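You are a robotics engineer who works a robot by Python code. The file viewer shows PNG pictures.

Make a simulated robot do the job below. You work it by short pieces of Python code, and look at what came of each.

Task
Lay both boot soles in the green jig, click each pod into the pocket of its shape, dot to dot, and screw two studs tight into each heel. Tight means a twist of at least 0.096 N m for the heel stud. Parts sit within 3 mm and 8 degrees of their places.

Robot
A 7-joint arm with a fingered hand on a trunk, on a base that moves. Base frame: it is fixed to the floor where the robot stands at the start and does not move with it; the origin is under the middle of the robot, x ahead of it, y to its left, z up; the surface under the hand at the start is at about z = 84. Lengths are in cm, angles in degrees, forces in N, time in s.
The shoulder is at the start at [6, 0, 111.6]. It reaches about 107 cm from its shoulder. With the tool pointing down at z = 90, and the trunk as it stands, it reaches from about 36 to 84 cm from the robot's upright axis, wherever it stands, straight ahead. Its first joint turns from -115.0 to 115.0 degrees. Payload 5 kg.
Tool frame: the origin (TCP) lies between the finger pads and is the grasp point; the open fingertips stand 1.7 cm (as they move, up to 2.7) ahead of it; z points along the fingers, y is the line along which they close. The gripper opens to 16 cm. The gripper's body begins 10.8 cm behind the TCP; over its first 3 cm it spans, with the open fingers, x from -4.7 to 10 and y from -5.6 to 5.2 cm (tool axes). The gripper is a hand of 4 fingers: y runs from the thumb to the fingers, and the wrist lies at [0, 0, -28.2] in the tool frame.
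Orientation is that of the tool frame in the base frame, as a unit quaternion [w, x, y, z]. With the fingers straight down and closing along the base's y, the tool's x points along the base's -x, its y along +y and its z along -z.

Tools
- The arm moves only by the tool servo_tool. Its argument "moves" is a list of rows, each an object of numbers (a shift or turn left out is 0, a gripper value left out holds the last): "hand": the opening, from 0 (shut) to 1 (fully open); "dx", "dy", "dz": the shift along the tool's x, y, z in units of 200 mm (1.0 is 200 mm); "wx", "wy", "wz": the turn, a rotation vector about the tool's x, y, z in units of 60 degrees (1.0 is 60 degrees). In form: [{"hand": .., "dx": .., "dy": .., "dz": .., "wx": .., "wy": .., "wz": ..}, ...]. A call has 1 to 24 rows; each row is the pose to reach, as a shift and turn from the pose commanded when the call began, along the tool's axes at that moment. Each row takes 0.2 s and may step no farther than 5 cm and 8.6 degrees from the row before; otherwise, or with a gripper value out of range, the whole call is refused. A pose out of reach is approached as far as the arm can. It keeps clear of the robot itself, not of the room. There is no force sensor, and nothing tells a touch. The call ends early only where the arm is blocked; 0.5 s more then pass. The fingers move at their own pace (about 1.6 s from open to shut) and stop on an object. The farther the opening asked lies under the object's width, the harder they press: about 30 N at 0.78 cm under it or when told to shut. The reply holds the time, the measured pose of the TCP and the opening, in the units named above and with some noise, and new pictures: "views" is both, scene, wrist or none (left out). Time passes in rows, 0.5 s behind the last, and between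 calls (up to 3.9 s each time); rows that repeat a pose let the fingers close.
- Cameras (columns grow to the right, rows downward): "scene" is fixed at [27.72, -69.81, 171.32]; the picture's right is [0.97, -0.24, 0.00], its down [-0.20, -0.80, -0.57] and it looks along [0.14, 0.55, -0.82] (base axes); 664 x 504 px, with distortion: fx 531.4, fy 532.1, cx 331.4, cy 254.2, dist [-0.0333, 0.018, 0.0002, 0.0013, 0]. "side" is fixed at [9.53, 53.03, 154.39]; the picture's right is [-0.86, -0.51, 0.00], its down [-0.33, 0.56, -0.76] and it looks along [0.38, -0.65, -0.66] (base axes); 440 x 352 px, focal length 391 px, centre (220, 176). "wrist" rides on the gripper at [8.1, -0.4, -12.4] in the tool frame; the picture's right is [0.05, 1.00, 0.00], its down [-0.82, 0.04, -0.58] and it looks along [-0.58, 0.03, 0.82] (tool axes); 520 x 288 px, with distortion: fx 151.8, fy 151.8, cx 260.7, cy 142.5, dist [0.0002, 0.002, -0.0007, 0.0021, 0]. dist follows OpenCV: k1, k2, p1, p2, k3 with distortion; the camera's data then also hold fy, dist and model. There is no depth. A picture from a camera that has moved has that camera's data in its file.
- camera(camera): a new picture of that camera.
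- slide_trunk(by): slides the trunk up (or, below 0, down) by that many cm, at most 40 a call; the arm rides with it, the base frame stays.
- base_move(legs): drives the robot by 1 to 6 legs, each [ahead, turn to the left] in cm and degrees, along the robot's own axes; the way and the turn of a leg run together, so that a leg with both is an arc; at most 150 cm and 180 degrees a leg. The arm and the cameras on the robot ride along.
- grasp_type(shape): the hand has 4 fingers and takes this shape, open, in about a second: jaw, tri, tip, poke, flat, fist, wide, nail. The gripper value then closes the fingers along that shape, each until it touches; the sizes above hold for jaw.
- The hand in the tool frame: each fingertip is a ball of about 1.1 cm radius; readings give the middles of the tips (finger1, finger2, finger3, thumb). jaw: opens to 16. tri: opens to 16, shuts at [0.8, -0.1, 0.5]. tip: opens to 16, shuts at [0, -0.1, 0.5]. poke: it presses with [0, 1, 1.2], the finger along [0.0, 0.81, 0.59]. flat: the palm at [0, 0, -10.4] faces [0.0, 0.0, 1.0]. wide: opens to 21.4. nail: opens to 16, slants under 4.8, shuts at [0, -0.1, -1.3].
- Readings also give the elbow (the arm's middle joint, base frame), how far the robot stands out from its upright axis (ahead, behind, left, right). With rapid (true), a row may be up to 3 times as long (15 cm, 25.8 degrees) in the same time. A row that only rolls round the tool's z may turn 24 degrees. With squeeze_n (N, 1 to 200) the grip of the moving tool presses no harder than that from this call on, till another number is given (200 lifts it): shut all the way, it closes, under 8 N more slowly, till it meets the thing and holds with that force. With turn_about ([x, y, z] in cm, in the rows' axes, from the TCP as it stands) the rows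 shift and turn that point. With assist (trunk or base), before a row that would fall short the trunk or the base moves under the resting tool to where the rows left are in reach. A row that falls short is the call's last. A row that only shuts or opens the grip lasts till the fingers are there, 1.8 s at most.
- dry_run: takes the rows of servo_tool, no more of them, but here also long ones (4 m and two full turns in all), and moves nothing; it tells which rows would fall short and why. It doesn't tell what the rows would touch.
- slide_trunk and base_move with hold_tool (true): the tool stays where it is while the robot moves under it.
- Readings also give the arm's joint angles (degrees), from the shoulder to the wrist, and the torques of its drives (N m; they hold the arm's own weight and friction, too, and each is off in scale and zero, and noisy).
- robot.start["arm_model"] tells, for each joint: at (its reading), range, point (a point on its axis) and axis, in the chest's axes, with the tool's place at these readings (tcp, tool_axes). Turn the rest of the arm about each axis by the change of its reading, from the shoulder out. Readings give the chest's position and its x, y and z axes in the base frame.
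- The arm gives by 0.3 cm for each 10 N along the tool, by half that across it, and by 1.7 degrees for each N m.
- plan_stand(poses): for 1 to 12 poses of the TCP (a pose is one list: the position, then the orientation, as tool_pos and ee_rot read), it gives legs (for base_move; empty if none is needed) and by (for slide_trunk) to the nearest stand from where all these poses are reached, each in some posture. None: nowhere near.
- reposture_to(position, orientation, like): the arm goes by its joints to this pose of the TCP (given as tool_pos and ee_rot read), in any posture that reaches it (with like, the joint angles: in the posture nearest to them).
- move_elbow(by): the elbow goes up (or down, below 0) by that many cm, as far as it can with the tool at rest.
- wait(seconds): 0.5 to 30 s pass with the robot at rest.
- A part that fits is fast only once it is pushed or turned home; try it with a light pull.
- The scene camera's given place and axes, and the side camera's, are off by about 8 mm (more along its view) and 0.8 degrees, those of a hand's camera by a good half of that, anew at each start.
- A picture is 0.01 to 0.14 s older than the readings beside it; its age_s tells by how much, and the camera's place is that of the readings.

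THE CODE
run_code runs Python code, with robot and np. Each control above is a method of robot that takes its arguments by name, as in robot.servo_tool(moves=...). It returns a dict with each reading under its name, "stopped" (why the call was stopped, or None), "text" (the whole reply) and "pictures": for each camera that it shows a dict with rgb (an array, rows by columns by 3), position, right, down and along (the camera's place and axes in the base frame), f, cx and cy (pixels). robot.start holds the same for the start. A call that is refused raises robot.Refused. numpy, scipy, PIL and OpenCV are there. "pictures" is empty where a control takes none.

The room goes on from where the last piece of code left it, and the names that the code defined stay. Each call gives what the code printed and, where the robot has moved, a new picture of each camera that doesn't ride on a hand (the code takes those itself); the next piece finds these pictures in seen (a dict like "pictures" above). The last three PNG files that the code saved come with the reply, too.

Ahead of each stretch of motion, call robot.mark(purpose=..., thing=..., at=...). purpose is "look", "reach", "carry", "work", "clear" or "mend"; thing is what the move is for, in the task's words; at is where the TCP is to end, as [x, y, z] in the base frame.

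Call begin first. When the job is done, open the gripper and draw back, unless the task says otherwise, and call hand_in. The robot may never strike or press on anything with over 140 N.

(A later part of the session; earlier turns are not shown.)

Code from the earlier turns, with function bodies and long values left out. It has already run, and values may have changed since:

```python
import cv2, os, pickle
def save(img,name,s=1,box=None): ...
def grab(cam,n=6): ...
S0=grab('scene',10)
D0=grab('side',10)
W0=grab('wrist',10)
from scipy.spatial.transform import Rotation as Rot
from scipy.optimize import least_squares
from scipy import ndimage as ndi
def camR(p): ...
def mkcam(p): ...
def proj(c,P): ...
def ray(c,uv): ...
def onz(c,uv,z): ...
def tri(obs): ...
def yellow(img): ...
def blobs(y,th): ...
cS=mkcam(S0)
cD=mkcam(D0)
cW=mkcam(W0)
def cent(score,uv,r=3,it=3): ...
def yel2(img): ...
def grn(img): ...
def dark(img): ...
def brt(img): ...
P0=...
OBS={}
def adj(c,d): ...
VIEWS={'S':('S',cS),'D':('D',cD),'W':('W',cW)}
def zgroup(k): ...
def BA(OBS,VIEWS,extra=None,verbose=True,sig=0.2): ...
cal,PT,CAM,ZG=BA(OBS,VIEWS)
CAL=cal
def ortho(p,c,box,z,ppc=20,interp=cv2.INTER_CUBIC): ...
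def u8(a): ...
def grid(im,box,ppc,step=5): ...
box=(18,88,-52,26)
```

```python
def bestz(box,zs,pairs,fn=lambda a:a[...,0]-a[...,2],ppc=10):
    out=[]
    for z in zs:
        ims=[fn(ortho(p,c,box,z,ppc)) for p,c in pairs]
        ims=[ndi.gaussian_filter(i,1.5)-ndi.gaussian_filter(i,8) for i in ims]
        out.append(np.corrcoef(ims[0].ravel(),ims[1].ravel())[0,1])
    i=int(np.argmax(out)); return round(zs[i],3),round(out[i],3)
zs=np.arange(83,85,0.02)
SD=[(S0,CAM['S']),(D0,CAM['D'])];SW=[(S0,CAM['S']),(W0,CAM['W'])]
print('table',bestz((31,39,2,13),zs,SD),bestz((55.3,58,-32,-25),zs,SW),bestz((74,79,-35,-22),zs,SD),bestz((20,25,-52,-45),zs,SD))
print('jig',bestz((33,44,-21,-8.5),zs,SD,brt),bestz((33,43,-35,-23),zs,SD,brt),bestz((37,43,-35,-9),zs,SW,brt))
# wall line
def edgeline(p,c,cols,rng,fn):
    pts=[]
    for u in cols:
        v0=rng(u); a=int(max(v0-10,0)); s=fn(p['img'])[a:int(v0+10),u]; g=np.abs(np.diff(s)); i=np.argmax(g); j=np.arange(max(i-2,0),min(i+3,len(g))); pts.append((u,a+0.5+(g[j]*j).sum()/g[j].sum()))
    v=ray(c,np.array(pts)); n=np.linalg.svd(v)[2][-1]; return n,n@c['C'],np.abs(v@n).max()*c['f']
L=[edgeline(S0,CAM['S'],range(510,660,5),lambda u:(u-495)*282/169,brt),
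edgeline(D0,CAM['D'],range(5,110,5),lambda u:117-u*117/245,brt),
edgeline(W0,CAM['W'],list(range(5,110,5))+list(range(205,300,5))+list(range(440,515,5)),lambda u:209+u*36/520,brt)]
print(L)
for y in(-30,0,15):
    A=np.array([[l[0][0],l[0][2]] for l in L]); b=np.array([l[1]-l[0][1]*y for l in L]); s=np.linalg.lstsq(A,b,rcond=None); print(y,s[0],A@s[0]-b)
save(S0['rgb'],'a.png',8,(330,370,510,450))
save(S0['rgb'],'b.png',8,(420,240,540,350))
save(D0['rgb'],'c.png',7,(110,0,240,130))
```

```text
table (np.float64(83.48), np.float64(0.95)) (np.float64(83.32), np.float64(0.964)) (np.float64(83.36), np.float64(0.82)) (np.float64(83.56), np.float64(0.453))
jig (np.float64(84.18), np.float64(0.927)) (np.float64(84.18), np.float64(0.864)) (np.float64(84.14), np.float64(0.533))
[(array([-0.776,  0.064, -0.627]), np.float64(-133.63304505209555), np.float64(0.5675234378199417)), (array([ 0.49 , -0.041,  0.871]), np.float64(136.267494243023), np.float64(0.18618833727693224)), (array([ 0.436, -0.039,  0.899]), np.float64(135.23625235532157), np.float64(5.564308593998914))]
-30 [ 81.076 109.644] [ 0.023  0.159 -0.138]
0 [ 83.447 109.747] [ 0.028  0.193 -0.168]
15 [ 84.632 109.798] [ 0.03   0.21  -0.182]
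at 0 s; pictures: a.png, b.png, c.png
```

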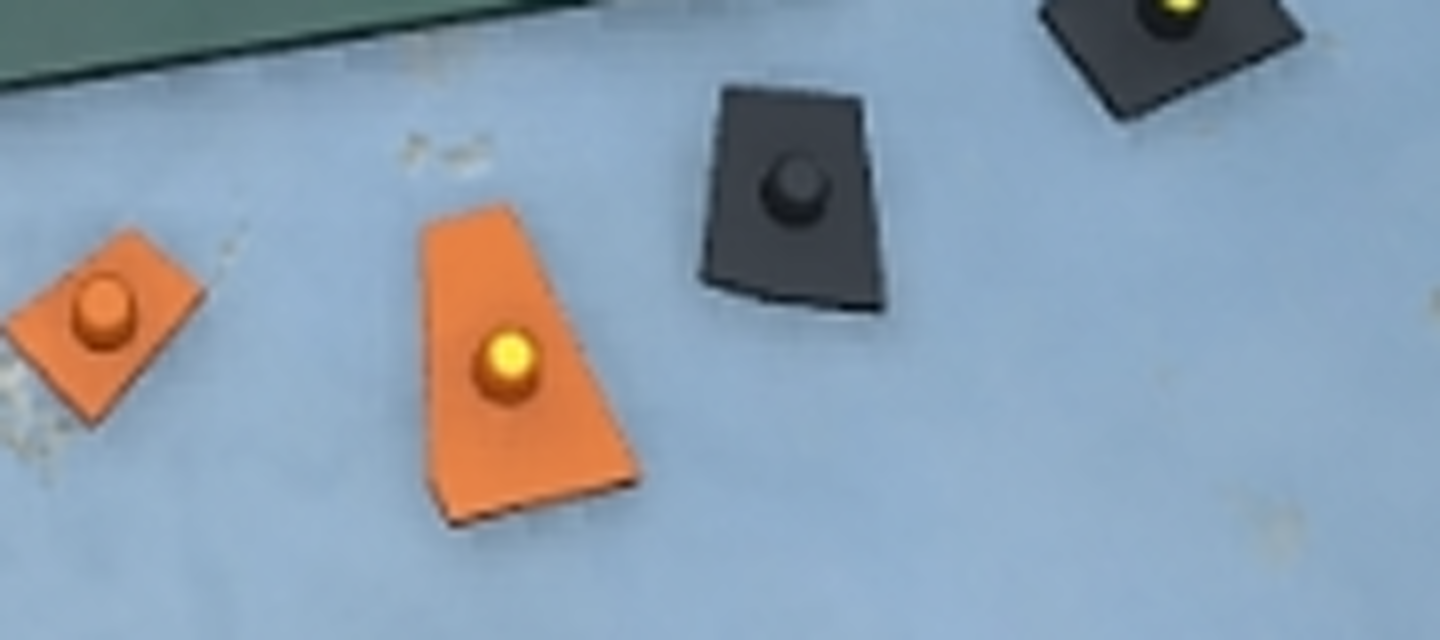

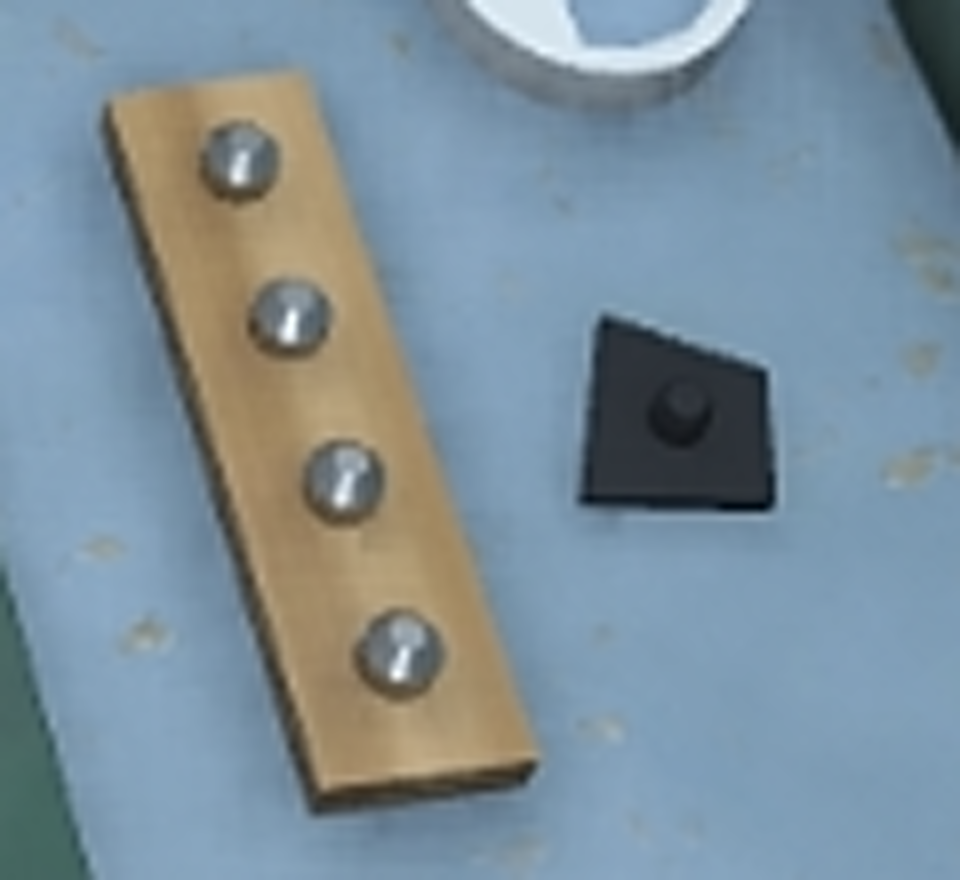

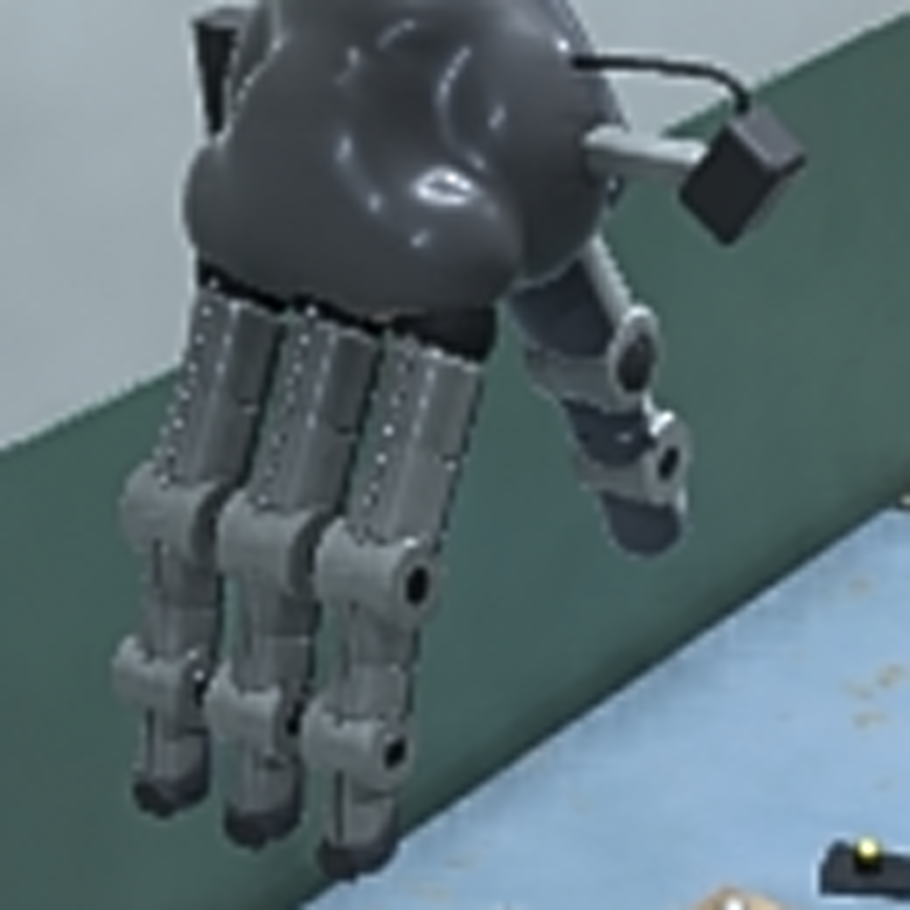

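```python
AM=robot.start['arm_model']; Q0=np.array(AM['at']); AP=np.array(AM['point']); AX=np.array(AM['axis']); AX/=np.linalg.norm(AX,axis=1)[:,None]; QR=np.array(AM['range'])
def fk(q,chest=(0,0,111.54),allp=False):
    R=np.eye(3);t=np.zeros(3);pts=[]
    for i in range(7):
        pts.append(R@AP[i]+t+chest)
        Ri=Rot.from_rotvec(AX[i]*np.radians(q[i]-Q0[i])).as_matrix()
        t=R@(AP[i]-Ri@AP[i])+t; R=R@Ri
    p=R@np.array(AM['tcp'])+t+chest; Rt=R@np.array(AM['tool_axes']).T
    return (p,Rt,np.array(pts)) if allp else (p,Rt)
RD=np.diag([-1.,1,-1])
def Rz(a): return Rot.from_euler('z',a,degrees=True).as_matrix()
def tool(yaw,ty=0,tx=0): return Rz(yaw)@RD@Rot.from_euler('y',ty,degrees=True).as_matrix()@Rot.from_euler('x',tx,degrees=True).as_matrix()
def quat(R):
    x,y,z,w=Rot.from_matrix(R).as_quat(); return [w,x,y,z]
def q2R(q): return Rot.from_quat([q[1],q[2],q[3],q[0]]).as_matrix()
def ik(p,R,q0,chest=(0,0,111.54)):
    def f(q):
        pp,RR=fk(q,chest); return np.r_[pp-p,Rot.from_matrix(RR@R.T).as_rotvec()*30,(q-q0)*0.0005]
    s=least_squares(f,np.clip(q0,QR[:,0]+.01,QR[:,1]-.01),bounds=(QR[:,0],QR[:,1])); return s.x,np.linalg.norm(s.fun[:6])
def row(p0,R0,p,R,hand=None):
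    d=R0.T@(np.asarray(p)-p0)/20; w=np.degrees(Rot.from_matrix(R0.T@R).as_rotvec())/60
    r=dict(dx=d[0],dy=d[1],dz=d[2],wx=w[0],wy=w[1],wz=w[2]); r={k:float(v) for k,v in r.items()}
    if hand is not None: r['hand']=float(hand)
    return r
p0=np.array([51.45,-1.79,116.78]);R0=tool(0)
for nm,p,y in[('s1',(53,12,85.5),-18),('s1j',(39,-15,86.3),-4),('s2',(75.5,-5,85.5),-94),('s2',(75.5,-5,85.5),86),('s2j',(38,-29,86.3),-4),('s2j',(38,-29,86.3),-184),('podnear',(28,4.5,85.5),0),('podnear',(28,4.5,85.5),-90),('podnear',(28,4.5,85.5),-170),('pB',(80.5,13,85.5),0),('heel',(28.5,-13,87.3),0),('heel',(28.5,-13,87.3),-90),('hole',(32.5,-12.5,87.5),-150),('pod',(25,-43,85.5),-60)]:
    r=robot.dry_run(moves=[row(p0,R0,p,tool(y))]); q,e=ik(np.array(p),tool(y),Q0+[0,0,0,0,0,0,-y])
    print(nm,p,y,r['text'],'|',q.round(0),round(e,2))
```

```text
s1 (53, 12, 85.5) -18 every row is in reach
fingertips at the last pose, as now bent (base frame): [[53.0, 21.5, 84.8], [55.8, 20.6, 84.8], [58.7, 19.6, 84.8], [50.2, 3.2, 85.1]] | [ -7.  30.   9. 115. -18.  42. -62.] 0.0
s1j (39, -15, 86.3) -4 every row is in reach
fingertips at the last pose, as now bent (base frame): [[36.7, -5.8, 85.6], [39.7, -6.0, 85.6], [42.6, -6.2, 85.6], [38.4, -24.2, 85.9]] | [  29.   16.    5.  136.  -11.   32. -116.] 0.0
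s2 (75.5, -5, 85.5) -94 every row is in reach
fingertips at the last pose, as now bent (base frame): [[84.7, -2.6, 84.8], [84.5, -5.6, 84.8], [84.3, -8.6, 84.8], [66.3, -4.4, 85.1]] | [  8.  55.   7.  66. -26.  70. -15.] 0.0
s2 (75.5, -5, 85.5) 86 would fall short: row 1 (row 1: joint 7 at its end (1 is at the shoulder); short by 1.9 cm and 4.0 degrees; another posture of the arm reaches the last pose; with assist the robot looks for a place from which the rows are in reach)
fingertips at the last pose, as now bent (base frame): [[66.3, -7.4, 84.8], [66.5, -4.4, 84.8], [66.8, -1.4, 84.8], [84.7, -5.6, 85.1]] | [  36.   71.   65.   71.  -90.   87. -172.] 1.51
s2j (38, -29, 86.3) -4 every row is in reach
fingertips at the last pose, as now bent (base frame): [[35.7, -19.8, 85.6], [38.7, -20.0, 85.6], [41.6, -20.2, 85.6], [37.4, -38.2, 85.9]] | [  46.   23.    4.  125.  -13.   38. -135.] 0.0
s2j (38, -29, 86.3) -184 would fall short: row 1 (row 1: joint 7 at its end (1 is at the shoulder); short by 22.5 cm and 94.0 degrees; another posture of the arm reaches the last pose; with assist the robot looks for a place from which the rows are in reach)
fingertips at the last pose, as now bent (base frame): [[40.4, -38.2, 85.6], [37.4, -38.0, 85.6], [34.4, -37.8, 85.6], [38.7, -19.8, 85.9]] | [ 46.  23.   4. 125. -13.  38.  45.] 0.0
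podnear (28, 4.5, 85.5) 0 would fall short: row 1 (row 1: joint 4 at its end (1 is at the shoulder); short by 10.1 cm and 0.0 degrees; the last pose is in reach with the trunk moved by -20.0 cm; with assist the robot looks for a place from which the rows are in reach)
fingertips at the last pose, as now bent (base frame): [[25.0, 13.5, 84.8], [28.0, 13.5, 84.8], [31.0, 13.5, 84.8], [28.0, -4.7, 85.1]] | [ 40.  18.  54. 147. -37.  37. -61.] 5.26
podnear (28, 4.5, 85.5) -90 would fall short: row 1 (row 1: joint 4 at its end (1 is at the shoulder); short by 9.8 cm and 21.0 degrees; the last pose is in reach with the trunk moved by -20.0 cm; with assist the robot looks for a place from which the rows are in reach)
fingertips at the last pose, as now bent (base frame): [[37.0, 7.5, 84.8], [37.0, 4.5, 84.8], [37.0, 1.5, 84.8], [18.8, 4.5, 85.1]] | [ 40.  18.  54. 147. -37.  37.  29.] 5.26
podnear (28, 4.5, 85.5) -170 would fall short: row 1 (row 1: joint 4 at its end (1 is at the shoulder); short by 9.9 cm and 42.0 degrees; the last pose is in reach with the trunk moved by -20.0 cm; with assist the robot looks for a place from which the rows are in reach)
fingertips at the last pose, as now bent (base frame): [[32.5, -3.8, 84.8], [29.6, -4.4, 84.8], [26.6, -4.9, 84.8], [26.4, 13.6, 85.1]] | [ 40.  18.  54. 147. -37.  37. 109.] 5.26
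pB (80.5, 13, 85.5) 0 every row is in reach
fingertips at the last pose, as now bent (base frame): [[77.5, 22.0, 84.8], [80.5, 22.0, 84.8], [83.5, 22.0, 84.8], [80.5, 3.8, 85.1]] | [  -8.   67.    7.   42.  -31.   84. -102.] 0.0
heel (28.5, -13, 87.3) 0 would fall short: row 1 (row 1: joint 4 at its end (1 is at the shoulder); short by 6.2 cm and 0.0 degrees; the last pose is in reach with the trunk moved by -15.0 cm; with assist the robot looks for a place from which the rows are in reach)
fingertips at the last pose, as now bent (base frame): [[25.5, -4.0, 86.6], [28.5, -4.0, 86.6], [31.5, -4.0, 86.6], [28.5, -22.2, 86.9]] | [  81.   12.   53.  147.  -28.   35. -111.] 2.53
heel (28.5, -13, 87.3) -90 would fall short: row 1 (row 1: joint 4 at its end (1 is at the shoulder); short by 6.0 cm and 13.0 degrees; the last pose is in reach with the trunk moved by -15.0 cm; with assist the robot looks for a place from which the rows are in reach)
fingertips at the last pose, as now bent (base frame): [[37.5, -10.0, 86.6], [37.5, -13.0, 86.6], [37.5, -16.0, 86.6], [19.3, -13.0, 86.9]] | [ 81.  12.  53. 147. -28.  35. -21.] 2.53
hole (32.5, -12.5, 87.5) -150 every row is in reach
fingertips at the last pose, as now bent (base frame): [[39.6, -18.8, 86.8], [37.0, -20.3, 86.8], [34.4, -21.8, 86.8], [27.9, -4.5, 87.1]] | [ 39.   8.  14. 147. -12.  30.  31.] 0.11
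pod (25, -43, 85.5) -60 every row is in reach
fingertips at the last pose, as now bent (base frame): [[31.3, -35.9, 84.8], [32.8, -38.5, 84.8], [34.3, -41.1, 84.8], [17.1, -47.6, 85.1]] | [  70.   28.    4.  118.  -14.   40. -104.] 0.0
at 0 s; pictures: scene, side
```

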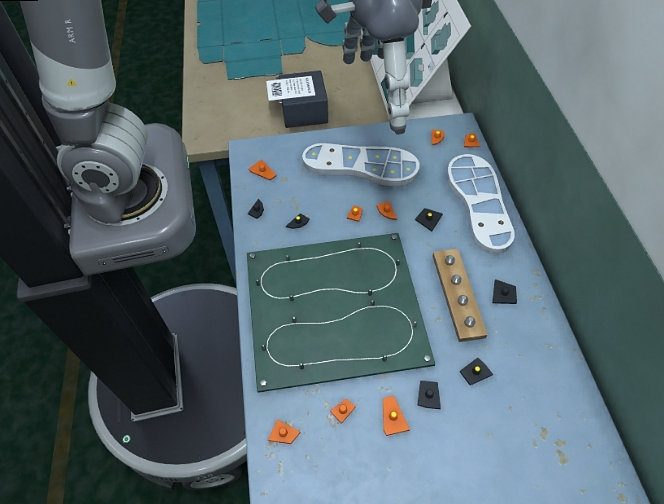

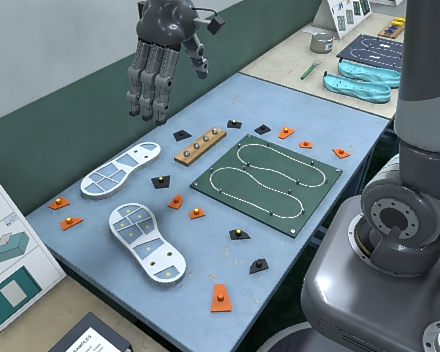

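```python
from scipy.interpolate import splprep,splev
def samp(p,c,XY,z,fn=brt,order=3):
    key='_f'+fn.__name__
    if key not in p: p[key]=ndi.spline_filter(fn(p['img']).astype(float),3,mode='nearest')
    P=np.concatenate([XY,np.full(XY.shape[:-1]+(1,),z)],-1); uv=proj(c,P)
    return ndi.map_coordinates(p[key],[uv[...,1],uv[...,0]],order=3,mode='nearest',prefilter=False)
def closed(pts,n=160,s=0):
    pts=np.vstack([pts,pts[:1]]); tck,u=splprep(pts.T,s=s,per=1); P=np.array(splev(np.linspace(0,1,2000),tck)).T
    L=np.r_[0,np.cumsum(np.linalg.norm(np.diff(P,axis=0),axis=1))]; t=np.interp(np.linspace(0,L[-1],n,endpoint=False),L,np.linspace(0,1,2000))
    P=np.array(splev(t,tck)).T; T=np.array(splev(t,tck,der=1)).T; T/=np.linalg.norm(T,axis=1)[:,None]
    A=0.5*np.sum(P[:,0]*np.roll(P[:,1],-1)-P[:,1]*np.roll(P[:,0],-1))
    return P,np.c_[T[:,1],-T[:,0]]*np.sign(A)
def px2w(px,box=(18,88,-52,26),ppc=16): px=np.array(px,float); return np.c_[box[0]+px[:,0]/ppc,box[3]-px[:,1]/ppc]
def ridge(p,c,P,N,z,w=0.6):
    t=np.arange(-w,w+.001,0.02); v=samp(p,c,P[:,None]+t[None,:,None]*N[:,None],z)
    bg=np.median(v,1)[:,None]; pk=v.max(1)[:,None]; wt=np.clip(v-(bg+0.4*(pk-bg)),0,None); return (wt*t).sum(1)/wt.sum(1),(pk-bg)[:,0]
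J1=px2w([(129,645),(150,600),(200,582),(330,592),(450,589),(520,610),(553,675),(525,735),(460,754),(400,742),(320,711),(210,715),(150,693)])
J2=px2w([(111,865),(130,820),(180,801),(310,824),(430,801),(500,822),(535,890),(505,948),(440,969),(330,950),(200,936),(135,912)])
JO=[]
for J in(J1,J2):
    P,N=closed(J)
    for it in range(3):
        d,a=ridge(S0,CAM['S'],P,N,84.18); ok=a>0.6*np.median(a); P,N=closed((P+d[:,None]*N)[ok],s=ok.sum()*0.012**2)
    d,a=ridge(D0,CAM['D'],P,N,84.18); A=np.c_[N,np.ones(len(N))]; print('side check',np.linalg.lstsq(A,d,rcond=None)[0])
    JO.append((P,N))
def polyc(P):
    x,y=P.T;x2,y2=np.roll(x,-1),np.roll(y,-1);cr=x*y2-x2*y;A=cr.sum()/2
    return np.array([((x+x2)*cr).sum(),((y+y2)*cr).sum()])/(6*A),abs(A)
for P,N in JO: print(polyc(P))
c1,c2=polyc(JO[0][0])[0],polyc(JO[1][0])[0]
ang=np.degrees(np.arctan2(*(c1-c2)[::-1]))-90; print('jig angle by mirror',ang, 'by screws',np.degrees(np.arctan2(*(PT['j2']-PT['j1']+PT['j3']-PT['j4'])[1::-1])))
def R2(a): a=np.radians(a); return np.array([[np.cos(a),-np.sin(a)],[np.sin(a),np.cos(a)]])
def tf(P,pose): return np.asarray(P)@R2(pose[2]).T+pose[:2]
def itf(P,pose): return (np.asarray(P)-pose[:2])@R2(pose[2])
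JP=[np.r_[c1,ang],np.r_[c2,ang]]
L1=itf(JO[0][0],JP[0]);L2=itf(JO[1][0],JP[1])*[1,-1]
from scipy.spatial import cKDTree
d=cKDTree(closed(L1,3000)[0]).query(L2)[0]; print('mirror misfit',d.mean(),d.max(),L1.min(0),L1.max(0))
OUT,OUTN=closed(L1)
bx=(20,56,-39,-5); im=u8(ortho(S0,CAM['S'],bx,84.18,36))
def draw(im,P,box,ppc,col=(255,0,0),cl=True):
    q=np.c_[(P[:,0]-box[0])*ppc-.5,(box[3]-P[:,1])*ppc-.5]; cv2.polylines(im,[np.round(q*16).astype(np.int32)],cl,col,1,cv2.LINE_AA,4)
for P,N in JO: draw(im,P,bx,36)
save(grid(im,bx,36),'a.png')
bx=(38,69,1,23); save(grid(np.vstack([ortho(S0,CAM['S'],bx,85.1,36),ortho(W0,CAM['W'],bx,85.1,36)]),bx,36),'b.png')
```

```text
side check [ 0.022 -0.026 -0.001]
side check [ 0.04  -0.028 -0.016]
(array([ 39.87 , -15.229]), np.float64(211.28526918779673))
(array([ 38.707, -29.071]), np.float64(211.79384517829527))
jig angle by mirror -4.803324582244414 by screws -4.956136804577159
mirror misfit 0.040007065858082835 0.2280659546991239 [-13.749  -5.396] [12.656  4.905]
at 0 s; pictures: a.png, b.png
```

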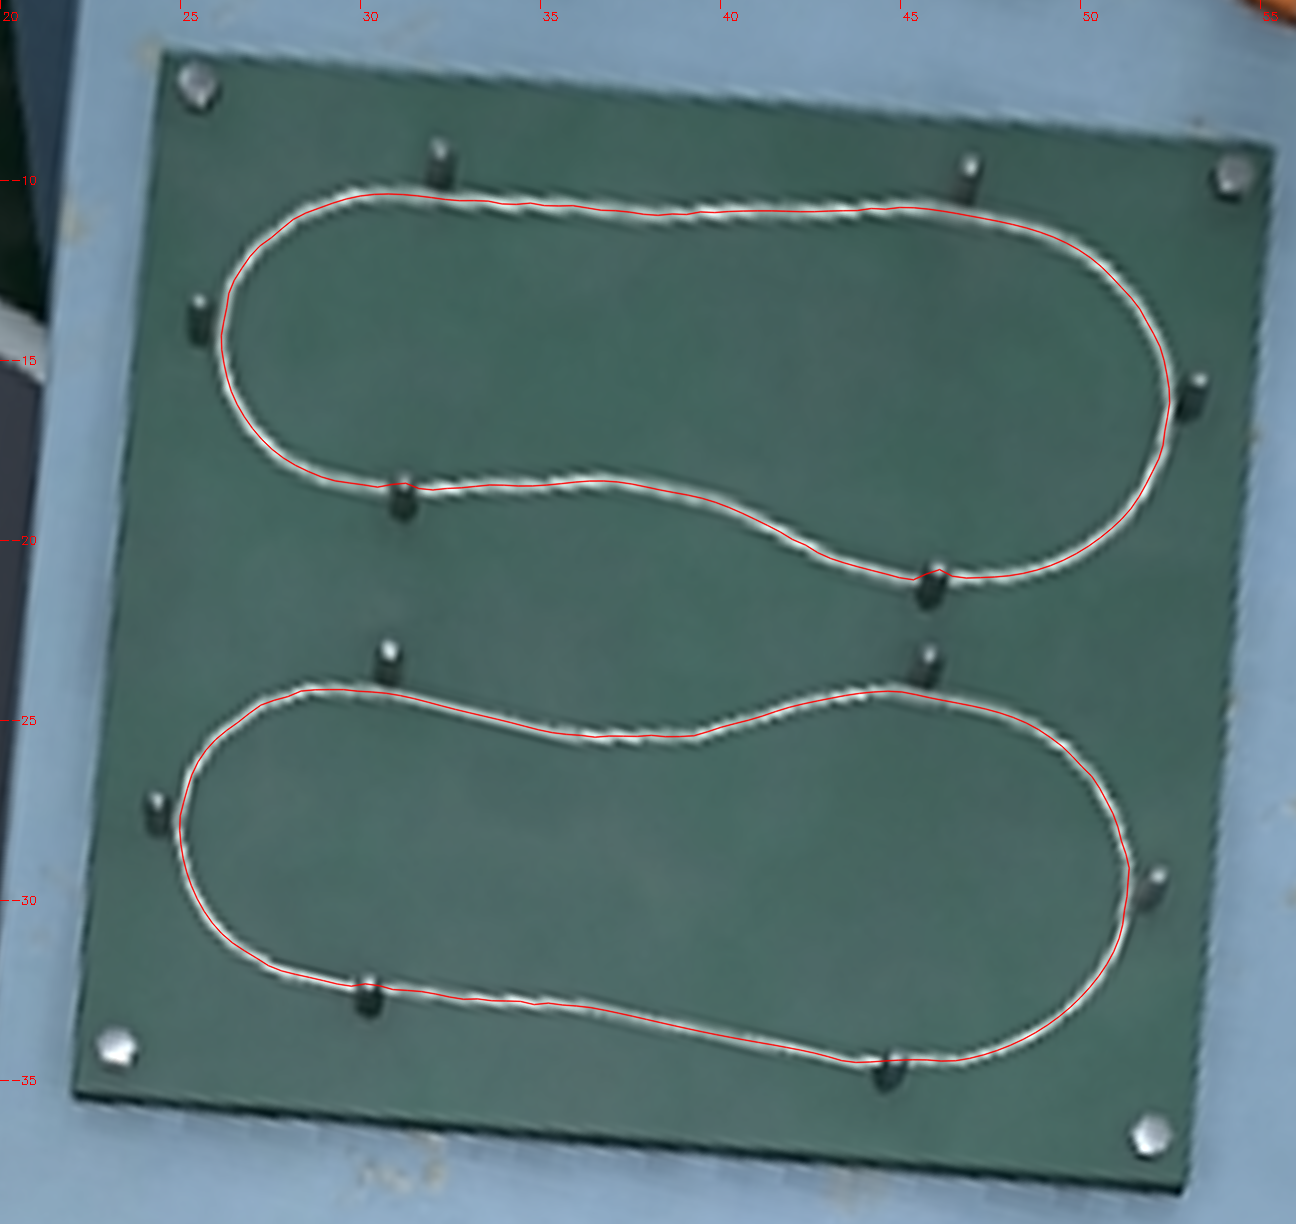

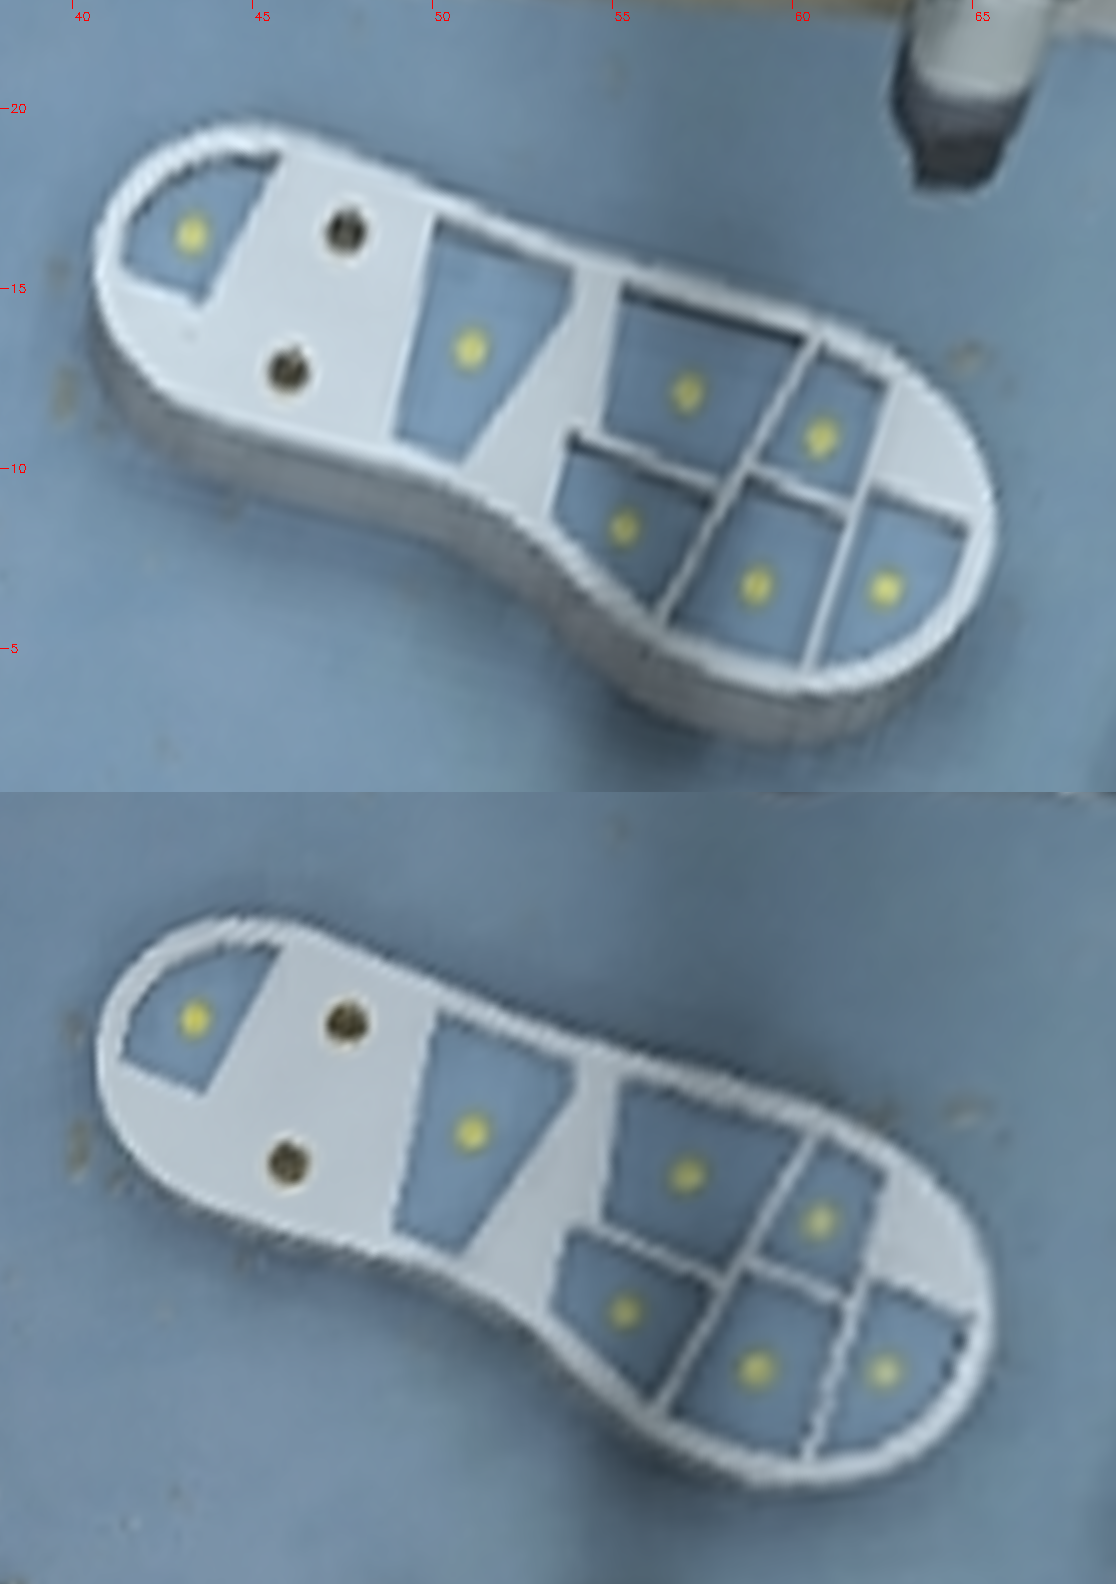

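```python
# mean outline from both jig lines, skipping the places hidden by pins
pts=[]
P,N=closed(L1,200,s=160*0.04**2)
for it in range(3):
    D=[];Wt=[]
    for k,m in((0,[1,1]),(1,[1,-1])):
        Pw=tf(P*m,JP[k]);Nw=(N*m)@R2(JP[k][2]).T
        d,a=ridge(S0,CAM['S'],Pw,Nw,84.18); w=(a>0.6*np.median(a))*1.0
        for pin in([(31.2,-18.6),(46,-21)] if k==0 else [(30.2,-32.4),(44.8,-34.4)]): w[np.linalg.norm(Pw-pin,axis=1)<0.9]=0
        D.append(d);Wt.append(w+1e-6)
    d=(D[0]*Wt[0]+D[1]*Wt[1])/(Wt[0]+Wt[1])
    for k,m in((0,[1,1]),(1,[1,-1])):
        Pw=tf(P*m,JP[k]);Nw=(N*m)@R2(JP[k][2]).T; r=Pw-JP[k][:2]
        A=np.c_[Nw,np.radians(1)*(r[:,0]*Nw[:,1]-r[:,1]*Nw[:,0])]*Wt[k][:,None]; JP[k]=JP[k]+np.linalg.lstsq(A,(D[k]-d)*Wt[k],rcond=None)[0]
    P,N=closed(P+d[:,None]*N,200,s=200*0.02**2)
OUT,OUTN=P,N; print(JP)
def edge(p,c,P,N,z,w=0.35,fn=brt,sgn=-1):
    t=np.arange(-w,w+.001,0.02); v=samp(p,c,P[:,None]+t[None,:,None]*N[:,None],z,fn); g=sgn*np.gradient(v,axis=1)
    pk=g.max(1)[:,None]; wt=np.clip(g-0.6*pk,0,None)+1e-12; return (wt*t).sum(1)/wt.sum(1),pk[:,0]
def red(img): return img[...,0]
def fitsole(views,pose,m,z,its=5,mask=None,w=0.35,verbose=True):
    pose=np.array(pose,float); off=-0.1
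    for it in range(its):
        As=[];bs=[]
        for p,c in views:
            Pw=tf((OUT+off*OUTN)*m,pose);Nw=(OUTN*m)@R2(pose[2]).T; r=Pw-pose[:2]
            d,a=edge(p,c,Pw,Nw,z,w,red); uv=proj(c,np.c_[Pw,np.full(len(Pw),z)]); H,Wd=p['rgb'].shape[:2]
            ok=(a>0.4*np.median(a))&(uv[:,0]>2)&(uv[:,1]>2)&(uv[:,0]<Wd-3)&(uv[:,1]<H-3)
            if mask is not None: ok&=mask(Pw,uv)
            As.append(np.c_[Nw,np.radians(1)*(r[:,0]*Nw[:,1]-r[:,1]*Nw[:,0]),np.ones(len(r))][ok]);bs.append(d[ok])
        A=np.vstack(As);b=np.concatenate(bs); s=least_squares(lambda x:A@x-b,np.zeros(4),loss='cauchy',f_scale=0.04); pose+=s.x[:3];off+=s.x[3]
    if verbose: print('pose',pose,'off',round(off,3),'mad',np.median(np.abs(s.fun)).round(3),len(b))
    return pose
for v in([(S0,CAM['S'])],[(D0,CAM['D'])],[(W0,CAM['W'])]):
    fitsole(v,(53.9,12.0,-22),[1,1],85.1,w=.5); fitsole(v,(75.3,-4.4,85),[1,-1],85.1,w=.5)
allv=[(S0,CAM['S']),(D0,CAM['D']),(W0,CAM['W'])]
SP=[fitsole(allv,(53.9,12.0,-22),[1,1],85.1,its=9,w=.4),fitsole(allv,(75.3,-4.4,85),[1,-1],85.1,its=9,w=.4)]
print(itf([PT['h1a'][:2],PT['h1b'][:2]],SP[0]),itf([PT['h2a'][:2],PT['h2b'][:2]],SP[1]))
bx=(38,86,-21,23); im=u8(ortho(S0,CAM['S'],bx,85.1,26)); draw(im,tf(OUT,SP[0]),bx,26); draw(im,tf(OUT*[1,-1],SP[1]),bx,26); save(grid(im,bx,26),'a.png')
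L[2]=edgeline(W0,CAM['W'],list(range(5,110,5))+list(range(205,300,5)),lambda u:209+u*36/520,brt);print(L)
for y in(-30,0,15):
    A=np.array([[l[0][0],l[0][2]] for l in L]); b=np.array([l[1]-l[0][1]*y for l in L]); s=np.linalg.lstsq(A,b,rcond=None); print(y,s[0],A@s[0]-b)
for p,c in allv:
    ys=np.array([-45,-40,-22,-20,10.,19]); P=np.c_[82.7+ys*0.084,ys]; d,a=edge(p,c,P,np.tile([1.,0],(len(ys),1)),83.4,1.2); print('table edge at y=0',82.7+d)
```

```text
[array([ 39.877, -15.233,  -4.917]), array([ 38.7  , -29.074,  -4.915])]
pose [ 53.677  11.814 -22.731] off 0.017 mad 0.03 198
pose [75.169 -4.776 83.303] off 0.031 mad 0.028 200
pose [ 53.667  11.871 -22.658] off 0.049 mad 0.023 199
pose [75.173 -4.777 83.317] off 0.055 mad 0.031 200
pose [ 53.665  11.841 -22.651] off 0.011 mad 0.03 200
pose [75.158 -4.768 83.216] off 0.034 mad 0.036 200
pose [ 53.674  11.841 -22.686] off 0.025 mad 0.034 598
pose [75.169 -4.773 83.299] off 0.04 mad 0.033 600
[[-7.397  2.038]
 [-7.386 -2.18 ]] [[-7.398  2.197]
 [-7.373 -2.038]]
[(array([-0.776,  0.064, -0.627]), np.float64(-133.63304505209555), np.float64(0.5675234378199417)), (array([ 0.49 , -0.041,  0.871]), np.float64(136.267494243023), np.float64(0.18618833727693224)), (array([-0.43 ,  0.05 , -0.901]), np.float64(-135.2995145815154), np.float64(4.72613375587322))]
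-30 [ 81.111 109.602] [0.022 0.14  0.12 ]
0 [ 83.135 110.092] [0.053 0.341 0.292]
15 [ 84.147 110.337] [0.069 0.441 0.378]
table edge at y=0 [82.766 82.779 82.73  82.778 82.699 82.78 ]
table edge at y=0 [82.793 82.776 82.779 82.786 82.732 82.745]
table edge at y=0 [83.    81.523 82.574 82.706 82.591 82.825]
at 0 s; pictures: a.png
```

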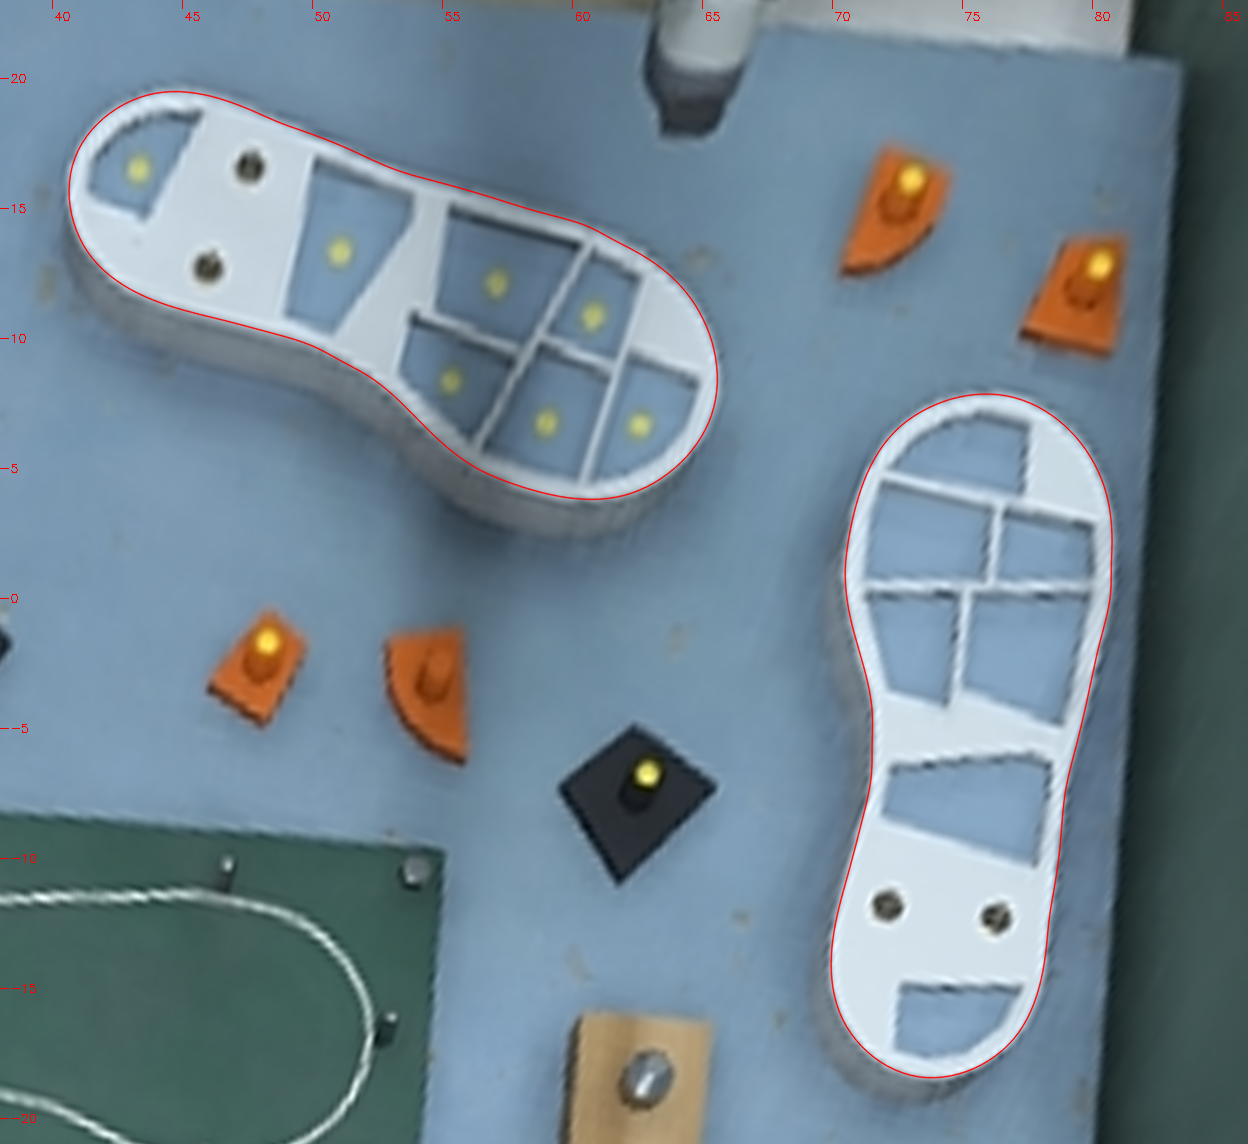

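```python
from scipy.spatial.transform import Slerp
class St: pass
st=St(); st.p=np.array([51.45,-1.79,116.78]); st.R=tool(0); st.h=1.0; st.log=[]
def plan(wps,win=1.0):
    # wps: (p,R,hand,vlin)   -> list of poses, corners rounded, eased ends
    K=20; p,R,h=st.p,st.R,st.h; Ps=[p];Qs=[Rot.from_matrix(R).as_quat()];Hs=[h]
    for w in wps:
        p1=np.array(w[0],float); R1=R if w[1] is None else w[1]; h1=h if len(w)<3 or w[2] is None else w[2]; v=w[3] if len(w)>3 else 4.5
        rv=Rot.from_matrix(R.T@R1).as_rotvec(); n=max(np.linalg.norm(p1-p)/v,np.degrees(np.linalg.norm(rv))/8.3,0.05); m=int(np.ceil(n*K))
        for i in range(1,m+1):
            s=i/m; Ps.append(p+(p1-p)*s); q=(Rot.from_matrix(R)*Rot.from_rotvec(rv*s)).as_quat(); Qs.append(q if q@Qs[-1]>0 else -q); Hs.append(h+(h1-h)*s)
        p,R,h=p1,R1,h1
    A=np.c_[Ps,Qs,Hs]; w=max(int(win*K),1); A=np.vstack([np.tile(A[0],(w,1)),A,np.tile(A[-1],(w,1))])
    c=np.cumsum(np.vstack([np.zeros(8),A]),0); A=(c[w+1:]-c[:-w-1])/(w+1)
    n=int(np.ceil((len(A)-1)/K)); t=np.linspace(0,len(A)-1,n+1)[1:]
    B=np.array([np.interp(t,np.arange(len(A)),A[:,j]) for j in range(8)]).T
    return [(b[:3],Rot.from_quat(b[3:7]).as_matrix(),float(np.clip(b[7],0,1))) for b in B]
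def report(r):
    st.r=r; st.mp=np.array(r['tool_pos']); st.mR=q2R(r['ee_rot']); st.q=np.array(r['joint angles'])
    e=np.degrees(Rot.from_matrix(st.mR@st.R.T).as_rotvec())
    st.log.append((st.p.copy(),st.R.copy(),{k:v for k,v in r.items() if k!='pictures'}))
    print('t',r['time'],'cmd',st.p.round(2),'err',(st.mp-st.p).round(2),e.round(2),'w',r['grip_width'],'q',st.q.round(0),'stopped',r['stopped'])
def send(poses,**kw):
    for i in range(0,len(poses),24):
        ch=poses[i:i+24]; rows=[]; h=st.h
        for p,R,hh in ch:
            rows.append(row(st.p,st.R,p,R,hh if abs(hh-h)>1e-6 else None)); h=hh
        r=robot.servo_tool(moves=rows,**kw); st.p,st.R,st.h=ch[-1][0].copy(),ch[-1][1].copy(),ch[-1][2]; report(r)
        if r['stopped'] or 'short' in r['text']: print(r['text']); raise RuntimeError('stopped')
    return r
def dry(poses):
    k=np.unique(np.linspace(0,len(poses)-1,min(len(poses),24)).round().astype(int))
    t=robot.dry_run(moves=[row(st.p,st.R,poses[i][0],poses[i][1]) for i in k])['text'].split('\n')[0]
    return t
def go(wps,win=1.0,**kw):
    ps=plan(wps,win); t=dry(ps)
    if 'every row' not in t: print(t); raise RuntimeError('reach')
    return send(ps,**kw)
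def side_y(x,sg):
    m=(OUT[:,1]*sg>0); o=np.argsort(OUT[m,0]); return np.interp(x,OUT[m,0][o],OUT[m,1][o])
for x in np.arange(-6,4.1,1): print(x,side_y(x,1).round(2),side_y(x,-1).round(2))
gx=-1.3; ga=np.degrees(np.arctan2(side_y(gx+3,1)-side_y(gx-3,1),6)); gy=(side_y(gx,1)+0.1+side_y(gx,-1))/2; print(ga,gy)
G1=np.array([gx,gy,ga])
g=tf(G1[:2],SP[0]); yaw1=SP[0][2]+ga; print(g,yaw1)
robot.mark(purpose='reach',thing='boot sole with dots',at=[*g,85.3])
r=go([([*g,94],tool(yaw1),0.6)])
print(r['fingertips'])
W1=grab('wrist',8); S1=grab('scene',4); D1=grab('side',4); save(W1['rgb'],'a.png',3)
```

```text
-6.0 4.1 -3.79
-5.0 4.14 -3.65
-4.0 4.13 -3.51
-3.0 4.09 -3.41
-2.0 4.11 -3.42
-1.0 4.22 -3.53
0.0 4.36 -3.65
1.0 4.47 -3.93
2.0 4.57 -4.32
3.0 4.67 -4.73
4.0 4.79 -5.07
3.8716824554470564 0.3909778607277439
[52.625 12.703] -18.813939383948696
t 2.2 cmd [52.62 12.7  94.  ] err [ 0.12 -0.13  0.09] [-0.13 -0.09 -0.07] w 9.92 q [ -3.  21.  14. 113. -21.  54. -64.] stopped None
[[3.01, 5.78, 0.7], [0.02, 5.8, 0.7], [-3.04, 5.73, 0.73], [-0.04, -6.15, 0.43]]
at 2 s; pictures: scene, side, a.png
```

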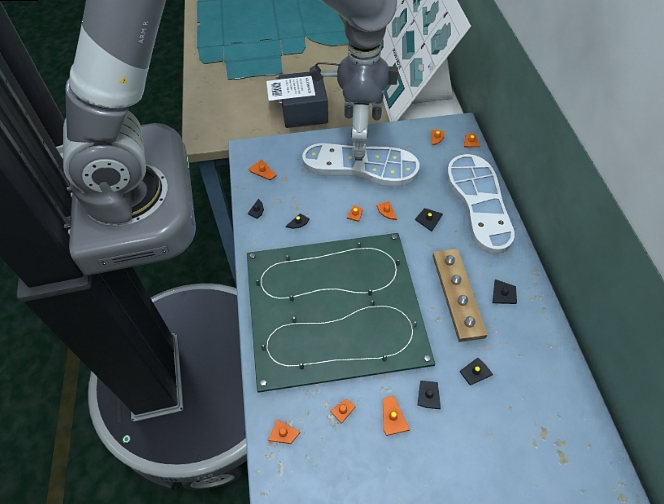

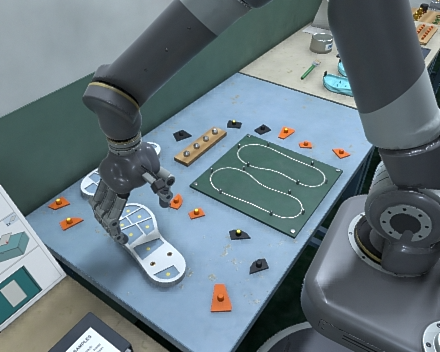

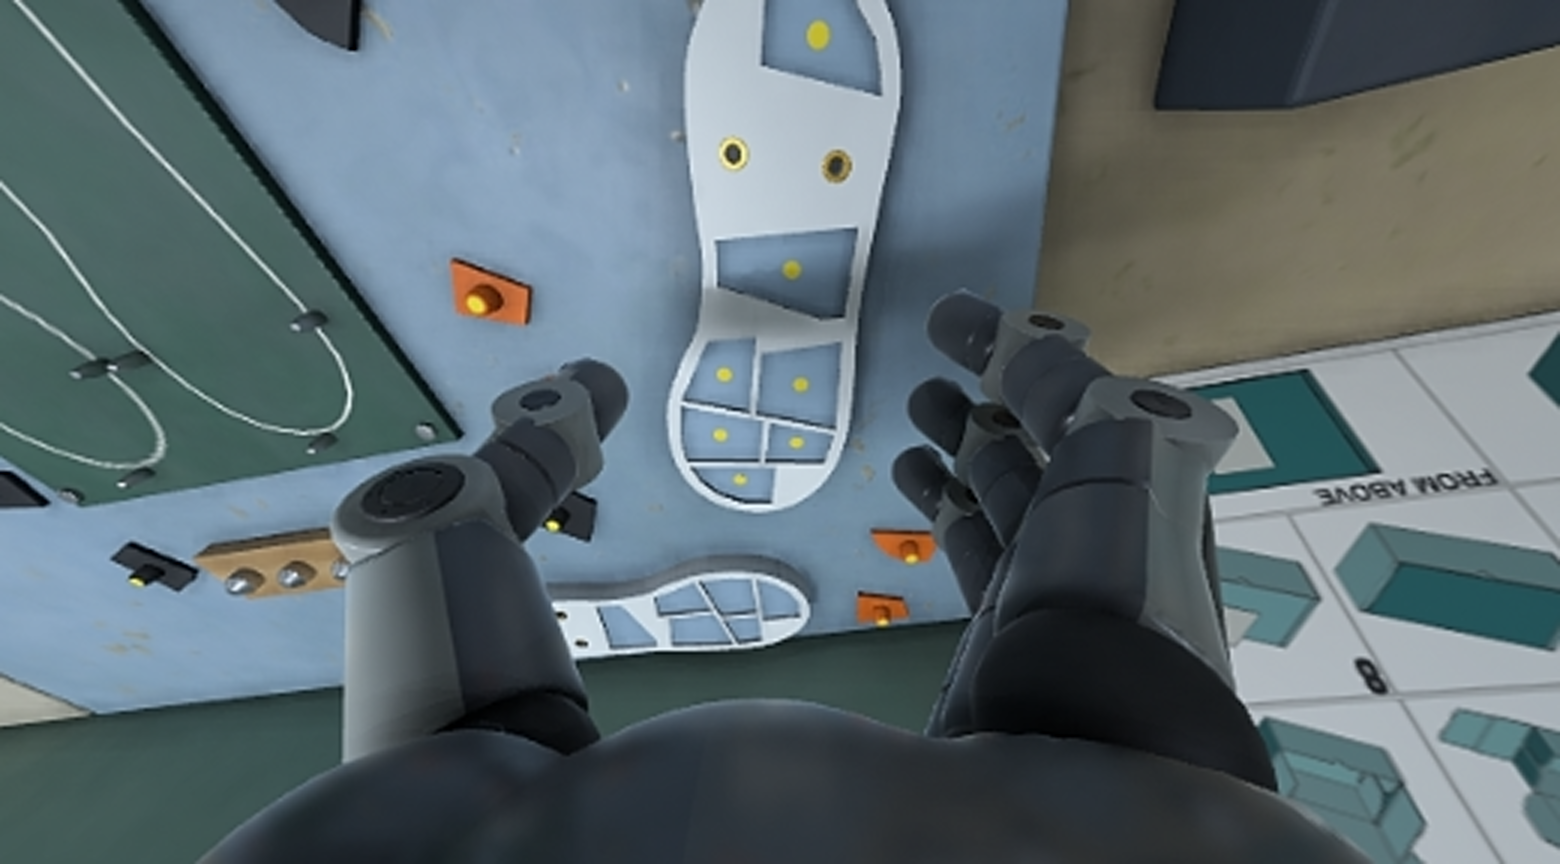

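```python
for i in range(3):
    p=robot.camera(camera='wrist')['pictures']['wrist']; print(p['position'],p['along'],p['right'])
def disc(p,c,X,fn,r=0.65,its=3):
    # centre of a flat round mark, found in the rectified picture; returns pixel
    X=np.array(X,float)
    dist=np.linalg.norm(X-c['C']); r=max(r,2.0*dist/c['f'])
    t=np.arange(-1.5*r,1.5*r+.001,r/12); G=np.stack(np.meshgrid(t,t),-1); d=np.linalg.norm(G,axis=-1)
    for i in range(its):
        v=samp(p,c,X[:2]+G,X[2],fn); m=d<=r; bg=np.median(v[(d>r)&(d<1.3*r)]); pk=np.percentile(v[m],97)
        w=np.clip((v-bg)/(pk-bg+1e-9)-0.3,0,0.4)*m
        if w.sum()<=0: return None,0
        X[:2]+=(w[...,None]*G).sum((0,1))/w.sum()
    return proj(c,X),pk-bg
FN={'p':yellow,'d':yel2,'h':dark,'j':brt}
def addview(nm,p,names,t='W',show=None):
    c0=mkcam(p); c=adj(c0,CAL[t]); VIEWS[nm]=(t,c0); H,Wd=p['rgb'].shape[:2]; im=cv2.resize(p['rgb'],None,fx=3,fy=3,interpolation=cv2.INTER_CUBIC)
    for k in names:
        uv0=proj(c,PT[k])
        if not(4<uv0[0]<Wd-5 and 4<uv0[1]<H-5): continue
        uv,a=disc(p,c,PT[k],FN[k[0]],0.8 if k[0] in'hj' else 0.7,5)
        if uv is None or a<15: print('skip',k); continue
        OBS[k][nm]=uv; print(k,(uv-uv0).round(1),end='; ')
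        cv2.drawMarker(im,tuple(np.round(uv*3+1).astype(int)),(255,0,0),cv2.MARKER_CROSS,8)
    print()
    if show: save(im,show)
addview('W1',W1,['dheel','dmid','df1','df2','df3','df4','dtoe','h1a','h1b','pA','pB','pC','pF','j2','j3','h2b'],show='a.png')
CAL,PT,CAM,ZG=BA(OBS,VIEWS)
```

```text
[ 44.73  14.95 106.43] [ 0.557 -0.16  -0.815] [ 0.275  0.962 -0.001]
[ 44.73  14.95 106.43] [ 0.557 -0.16  -0.815] [ 0.275  0.962 -0.001]
[ 44.73  14.95 106.43] [ 0.557 -0.16  -0.815] [ 0.275  0.962 -0.001]
dheel [-2.5 -3.9]; dmid [-2.1 -2.2]; df1 [-1.7 -1.3]; df2 [-2.  -1.5]; df3 [-1.7 -0.9]; df4 [-2.2 -0.9]; dtoe [-1.8 -0.6]; h1a [-2.1 -2.8]; h1b [-2.6 -3.1]; pA [-1.1 -0. ]; pB [-0.8  0.4]; pC [-3.6 -1.7]; pF [-4.5 -0.3]; j2 [-2.9 -0.6]; j3 [-6.9  0.6]; h2b [-2.3  0.2]; 
S [ 0.215 -0.35   0.786 -0.045 -1.211 -0.246]
D [ 0.789  0.472  0.47  -0.083 -0.263  0.087]
W [ 0.426  0.072 -0.296  0.514 -0.395  0.097]
sd [0.346 0.332 0.392 0.12  0.137 0.173 0.359 0.304 0.366 0.103 0.17  0.145 0.236 0.222 0.303 0.114 0.135 0.17 ]
{'zd': np.float64(85.133), 'zh': np.float64(85.487), 'zj': np.float64(84.868), 'zp': np.float64(85.31)} sdX [0.272 0.289 0.331]
pw [[-0.005 -0.014 -0.018  0.025 -0.049  0.038]
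 [ 0.011  0.015  0.015 -0.003  0.029 -0.032]]
S rms 0.119 worst j2 0.42
D rms 0.242 worst j3 0.77
W rms 0.124 worst j3 0.65
W1 rms 0.216 worst j3 0.83
at 2 s; pictures: a.png
```

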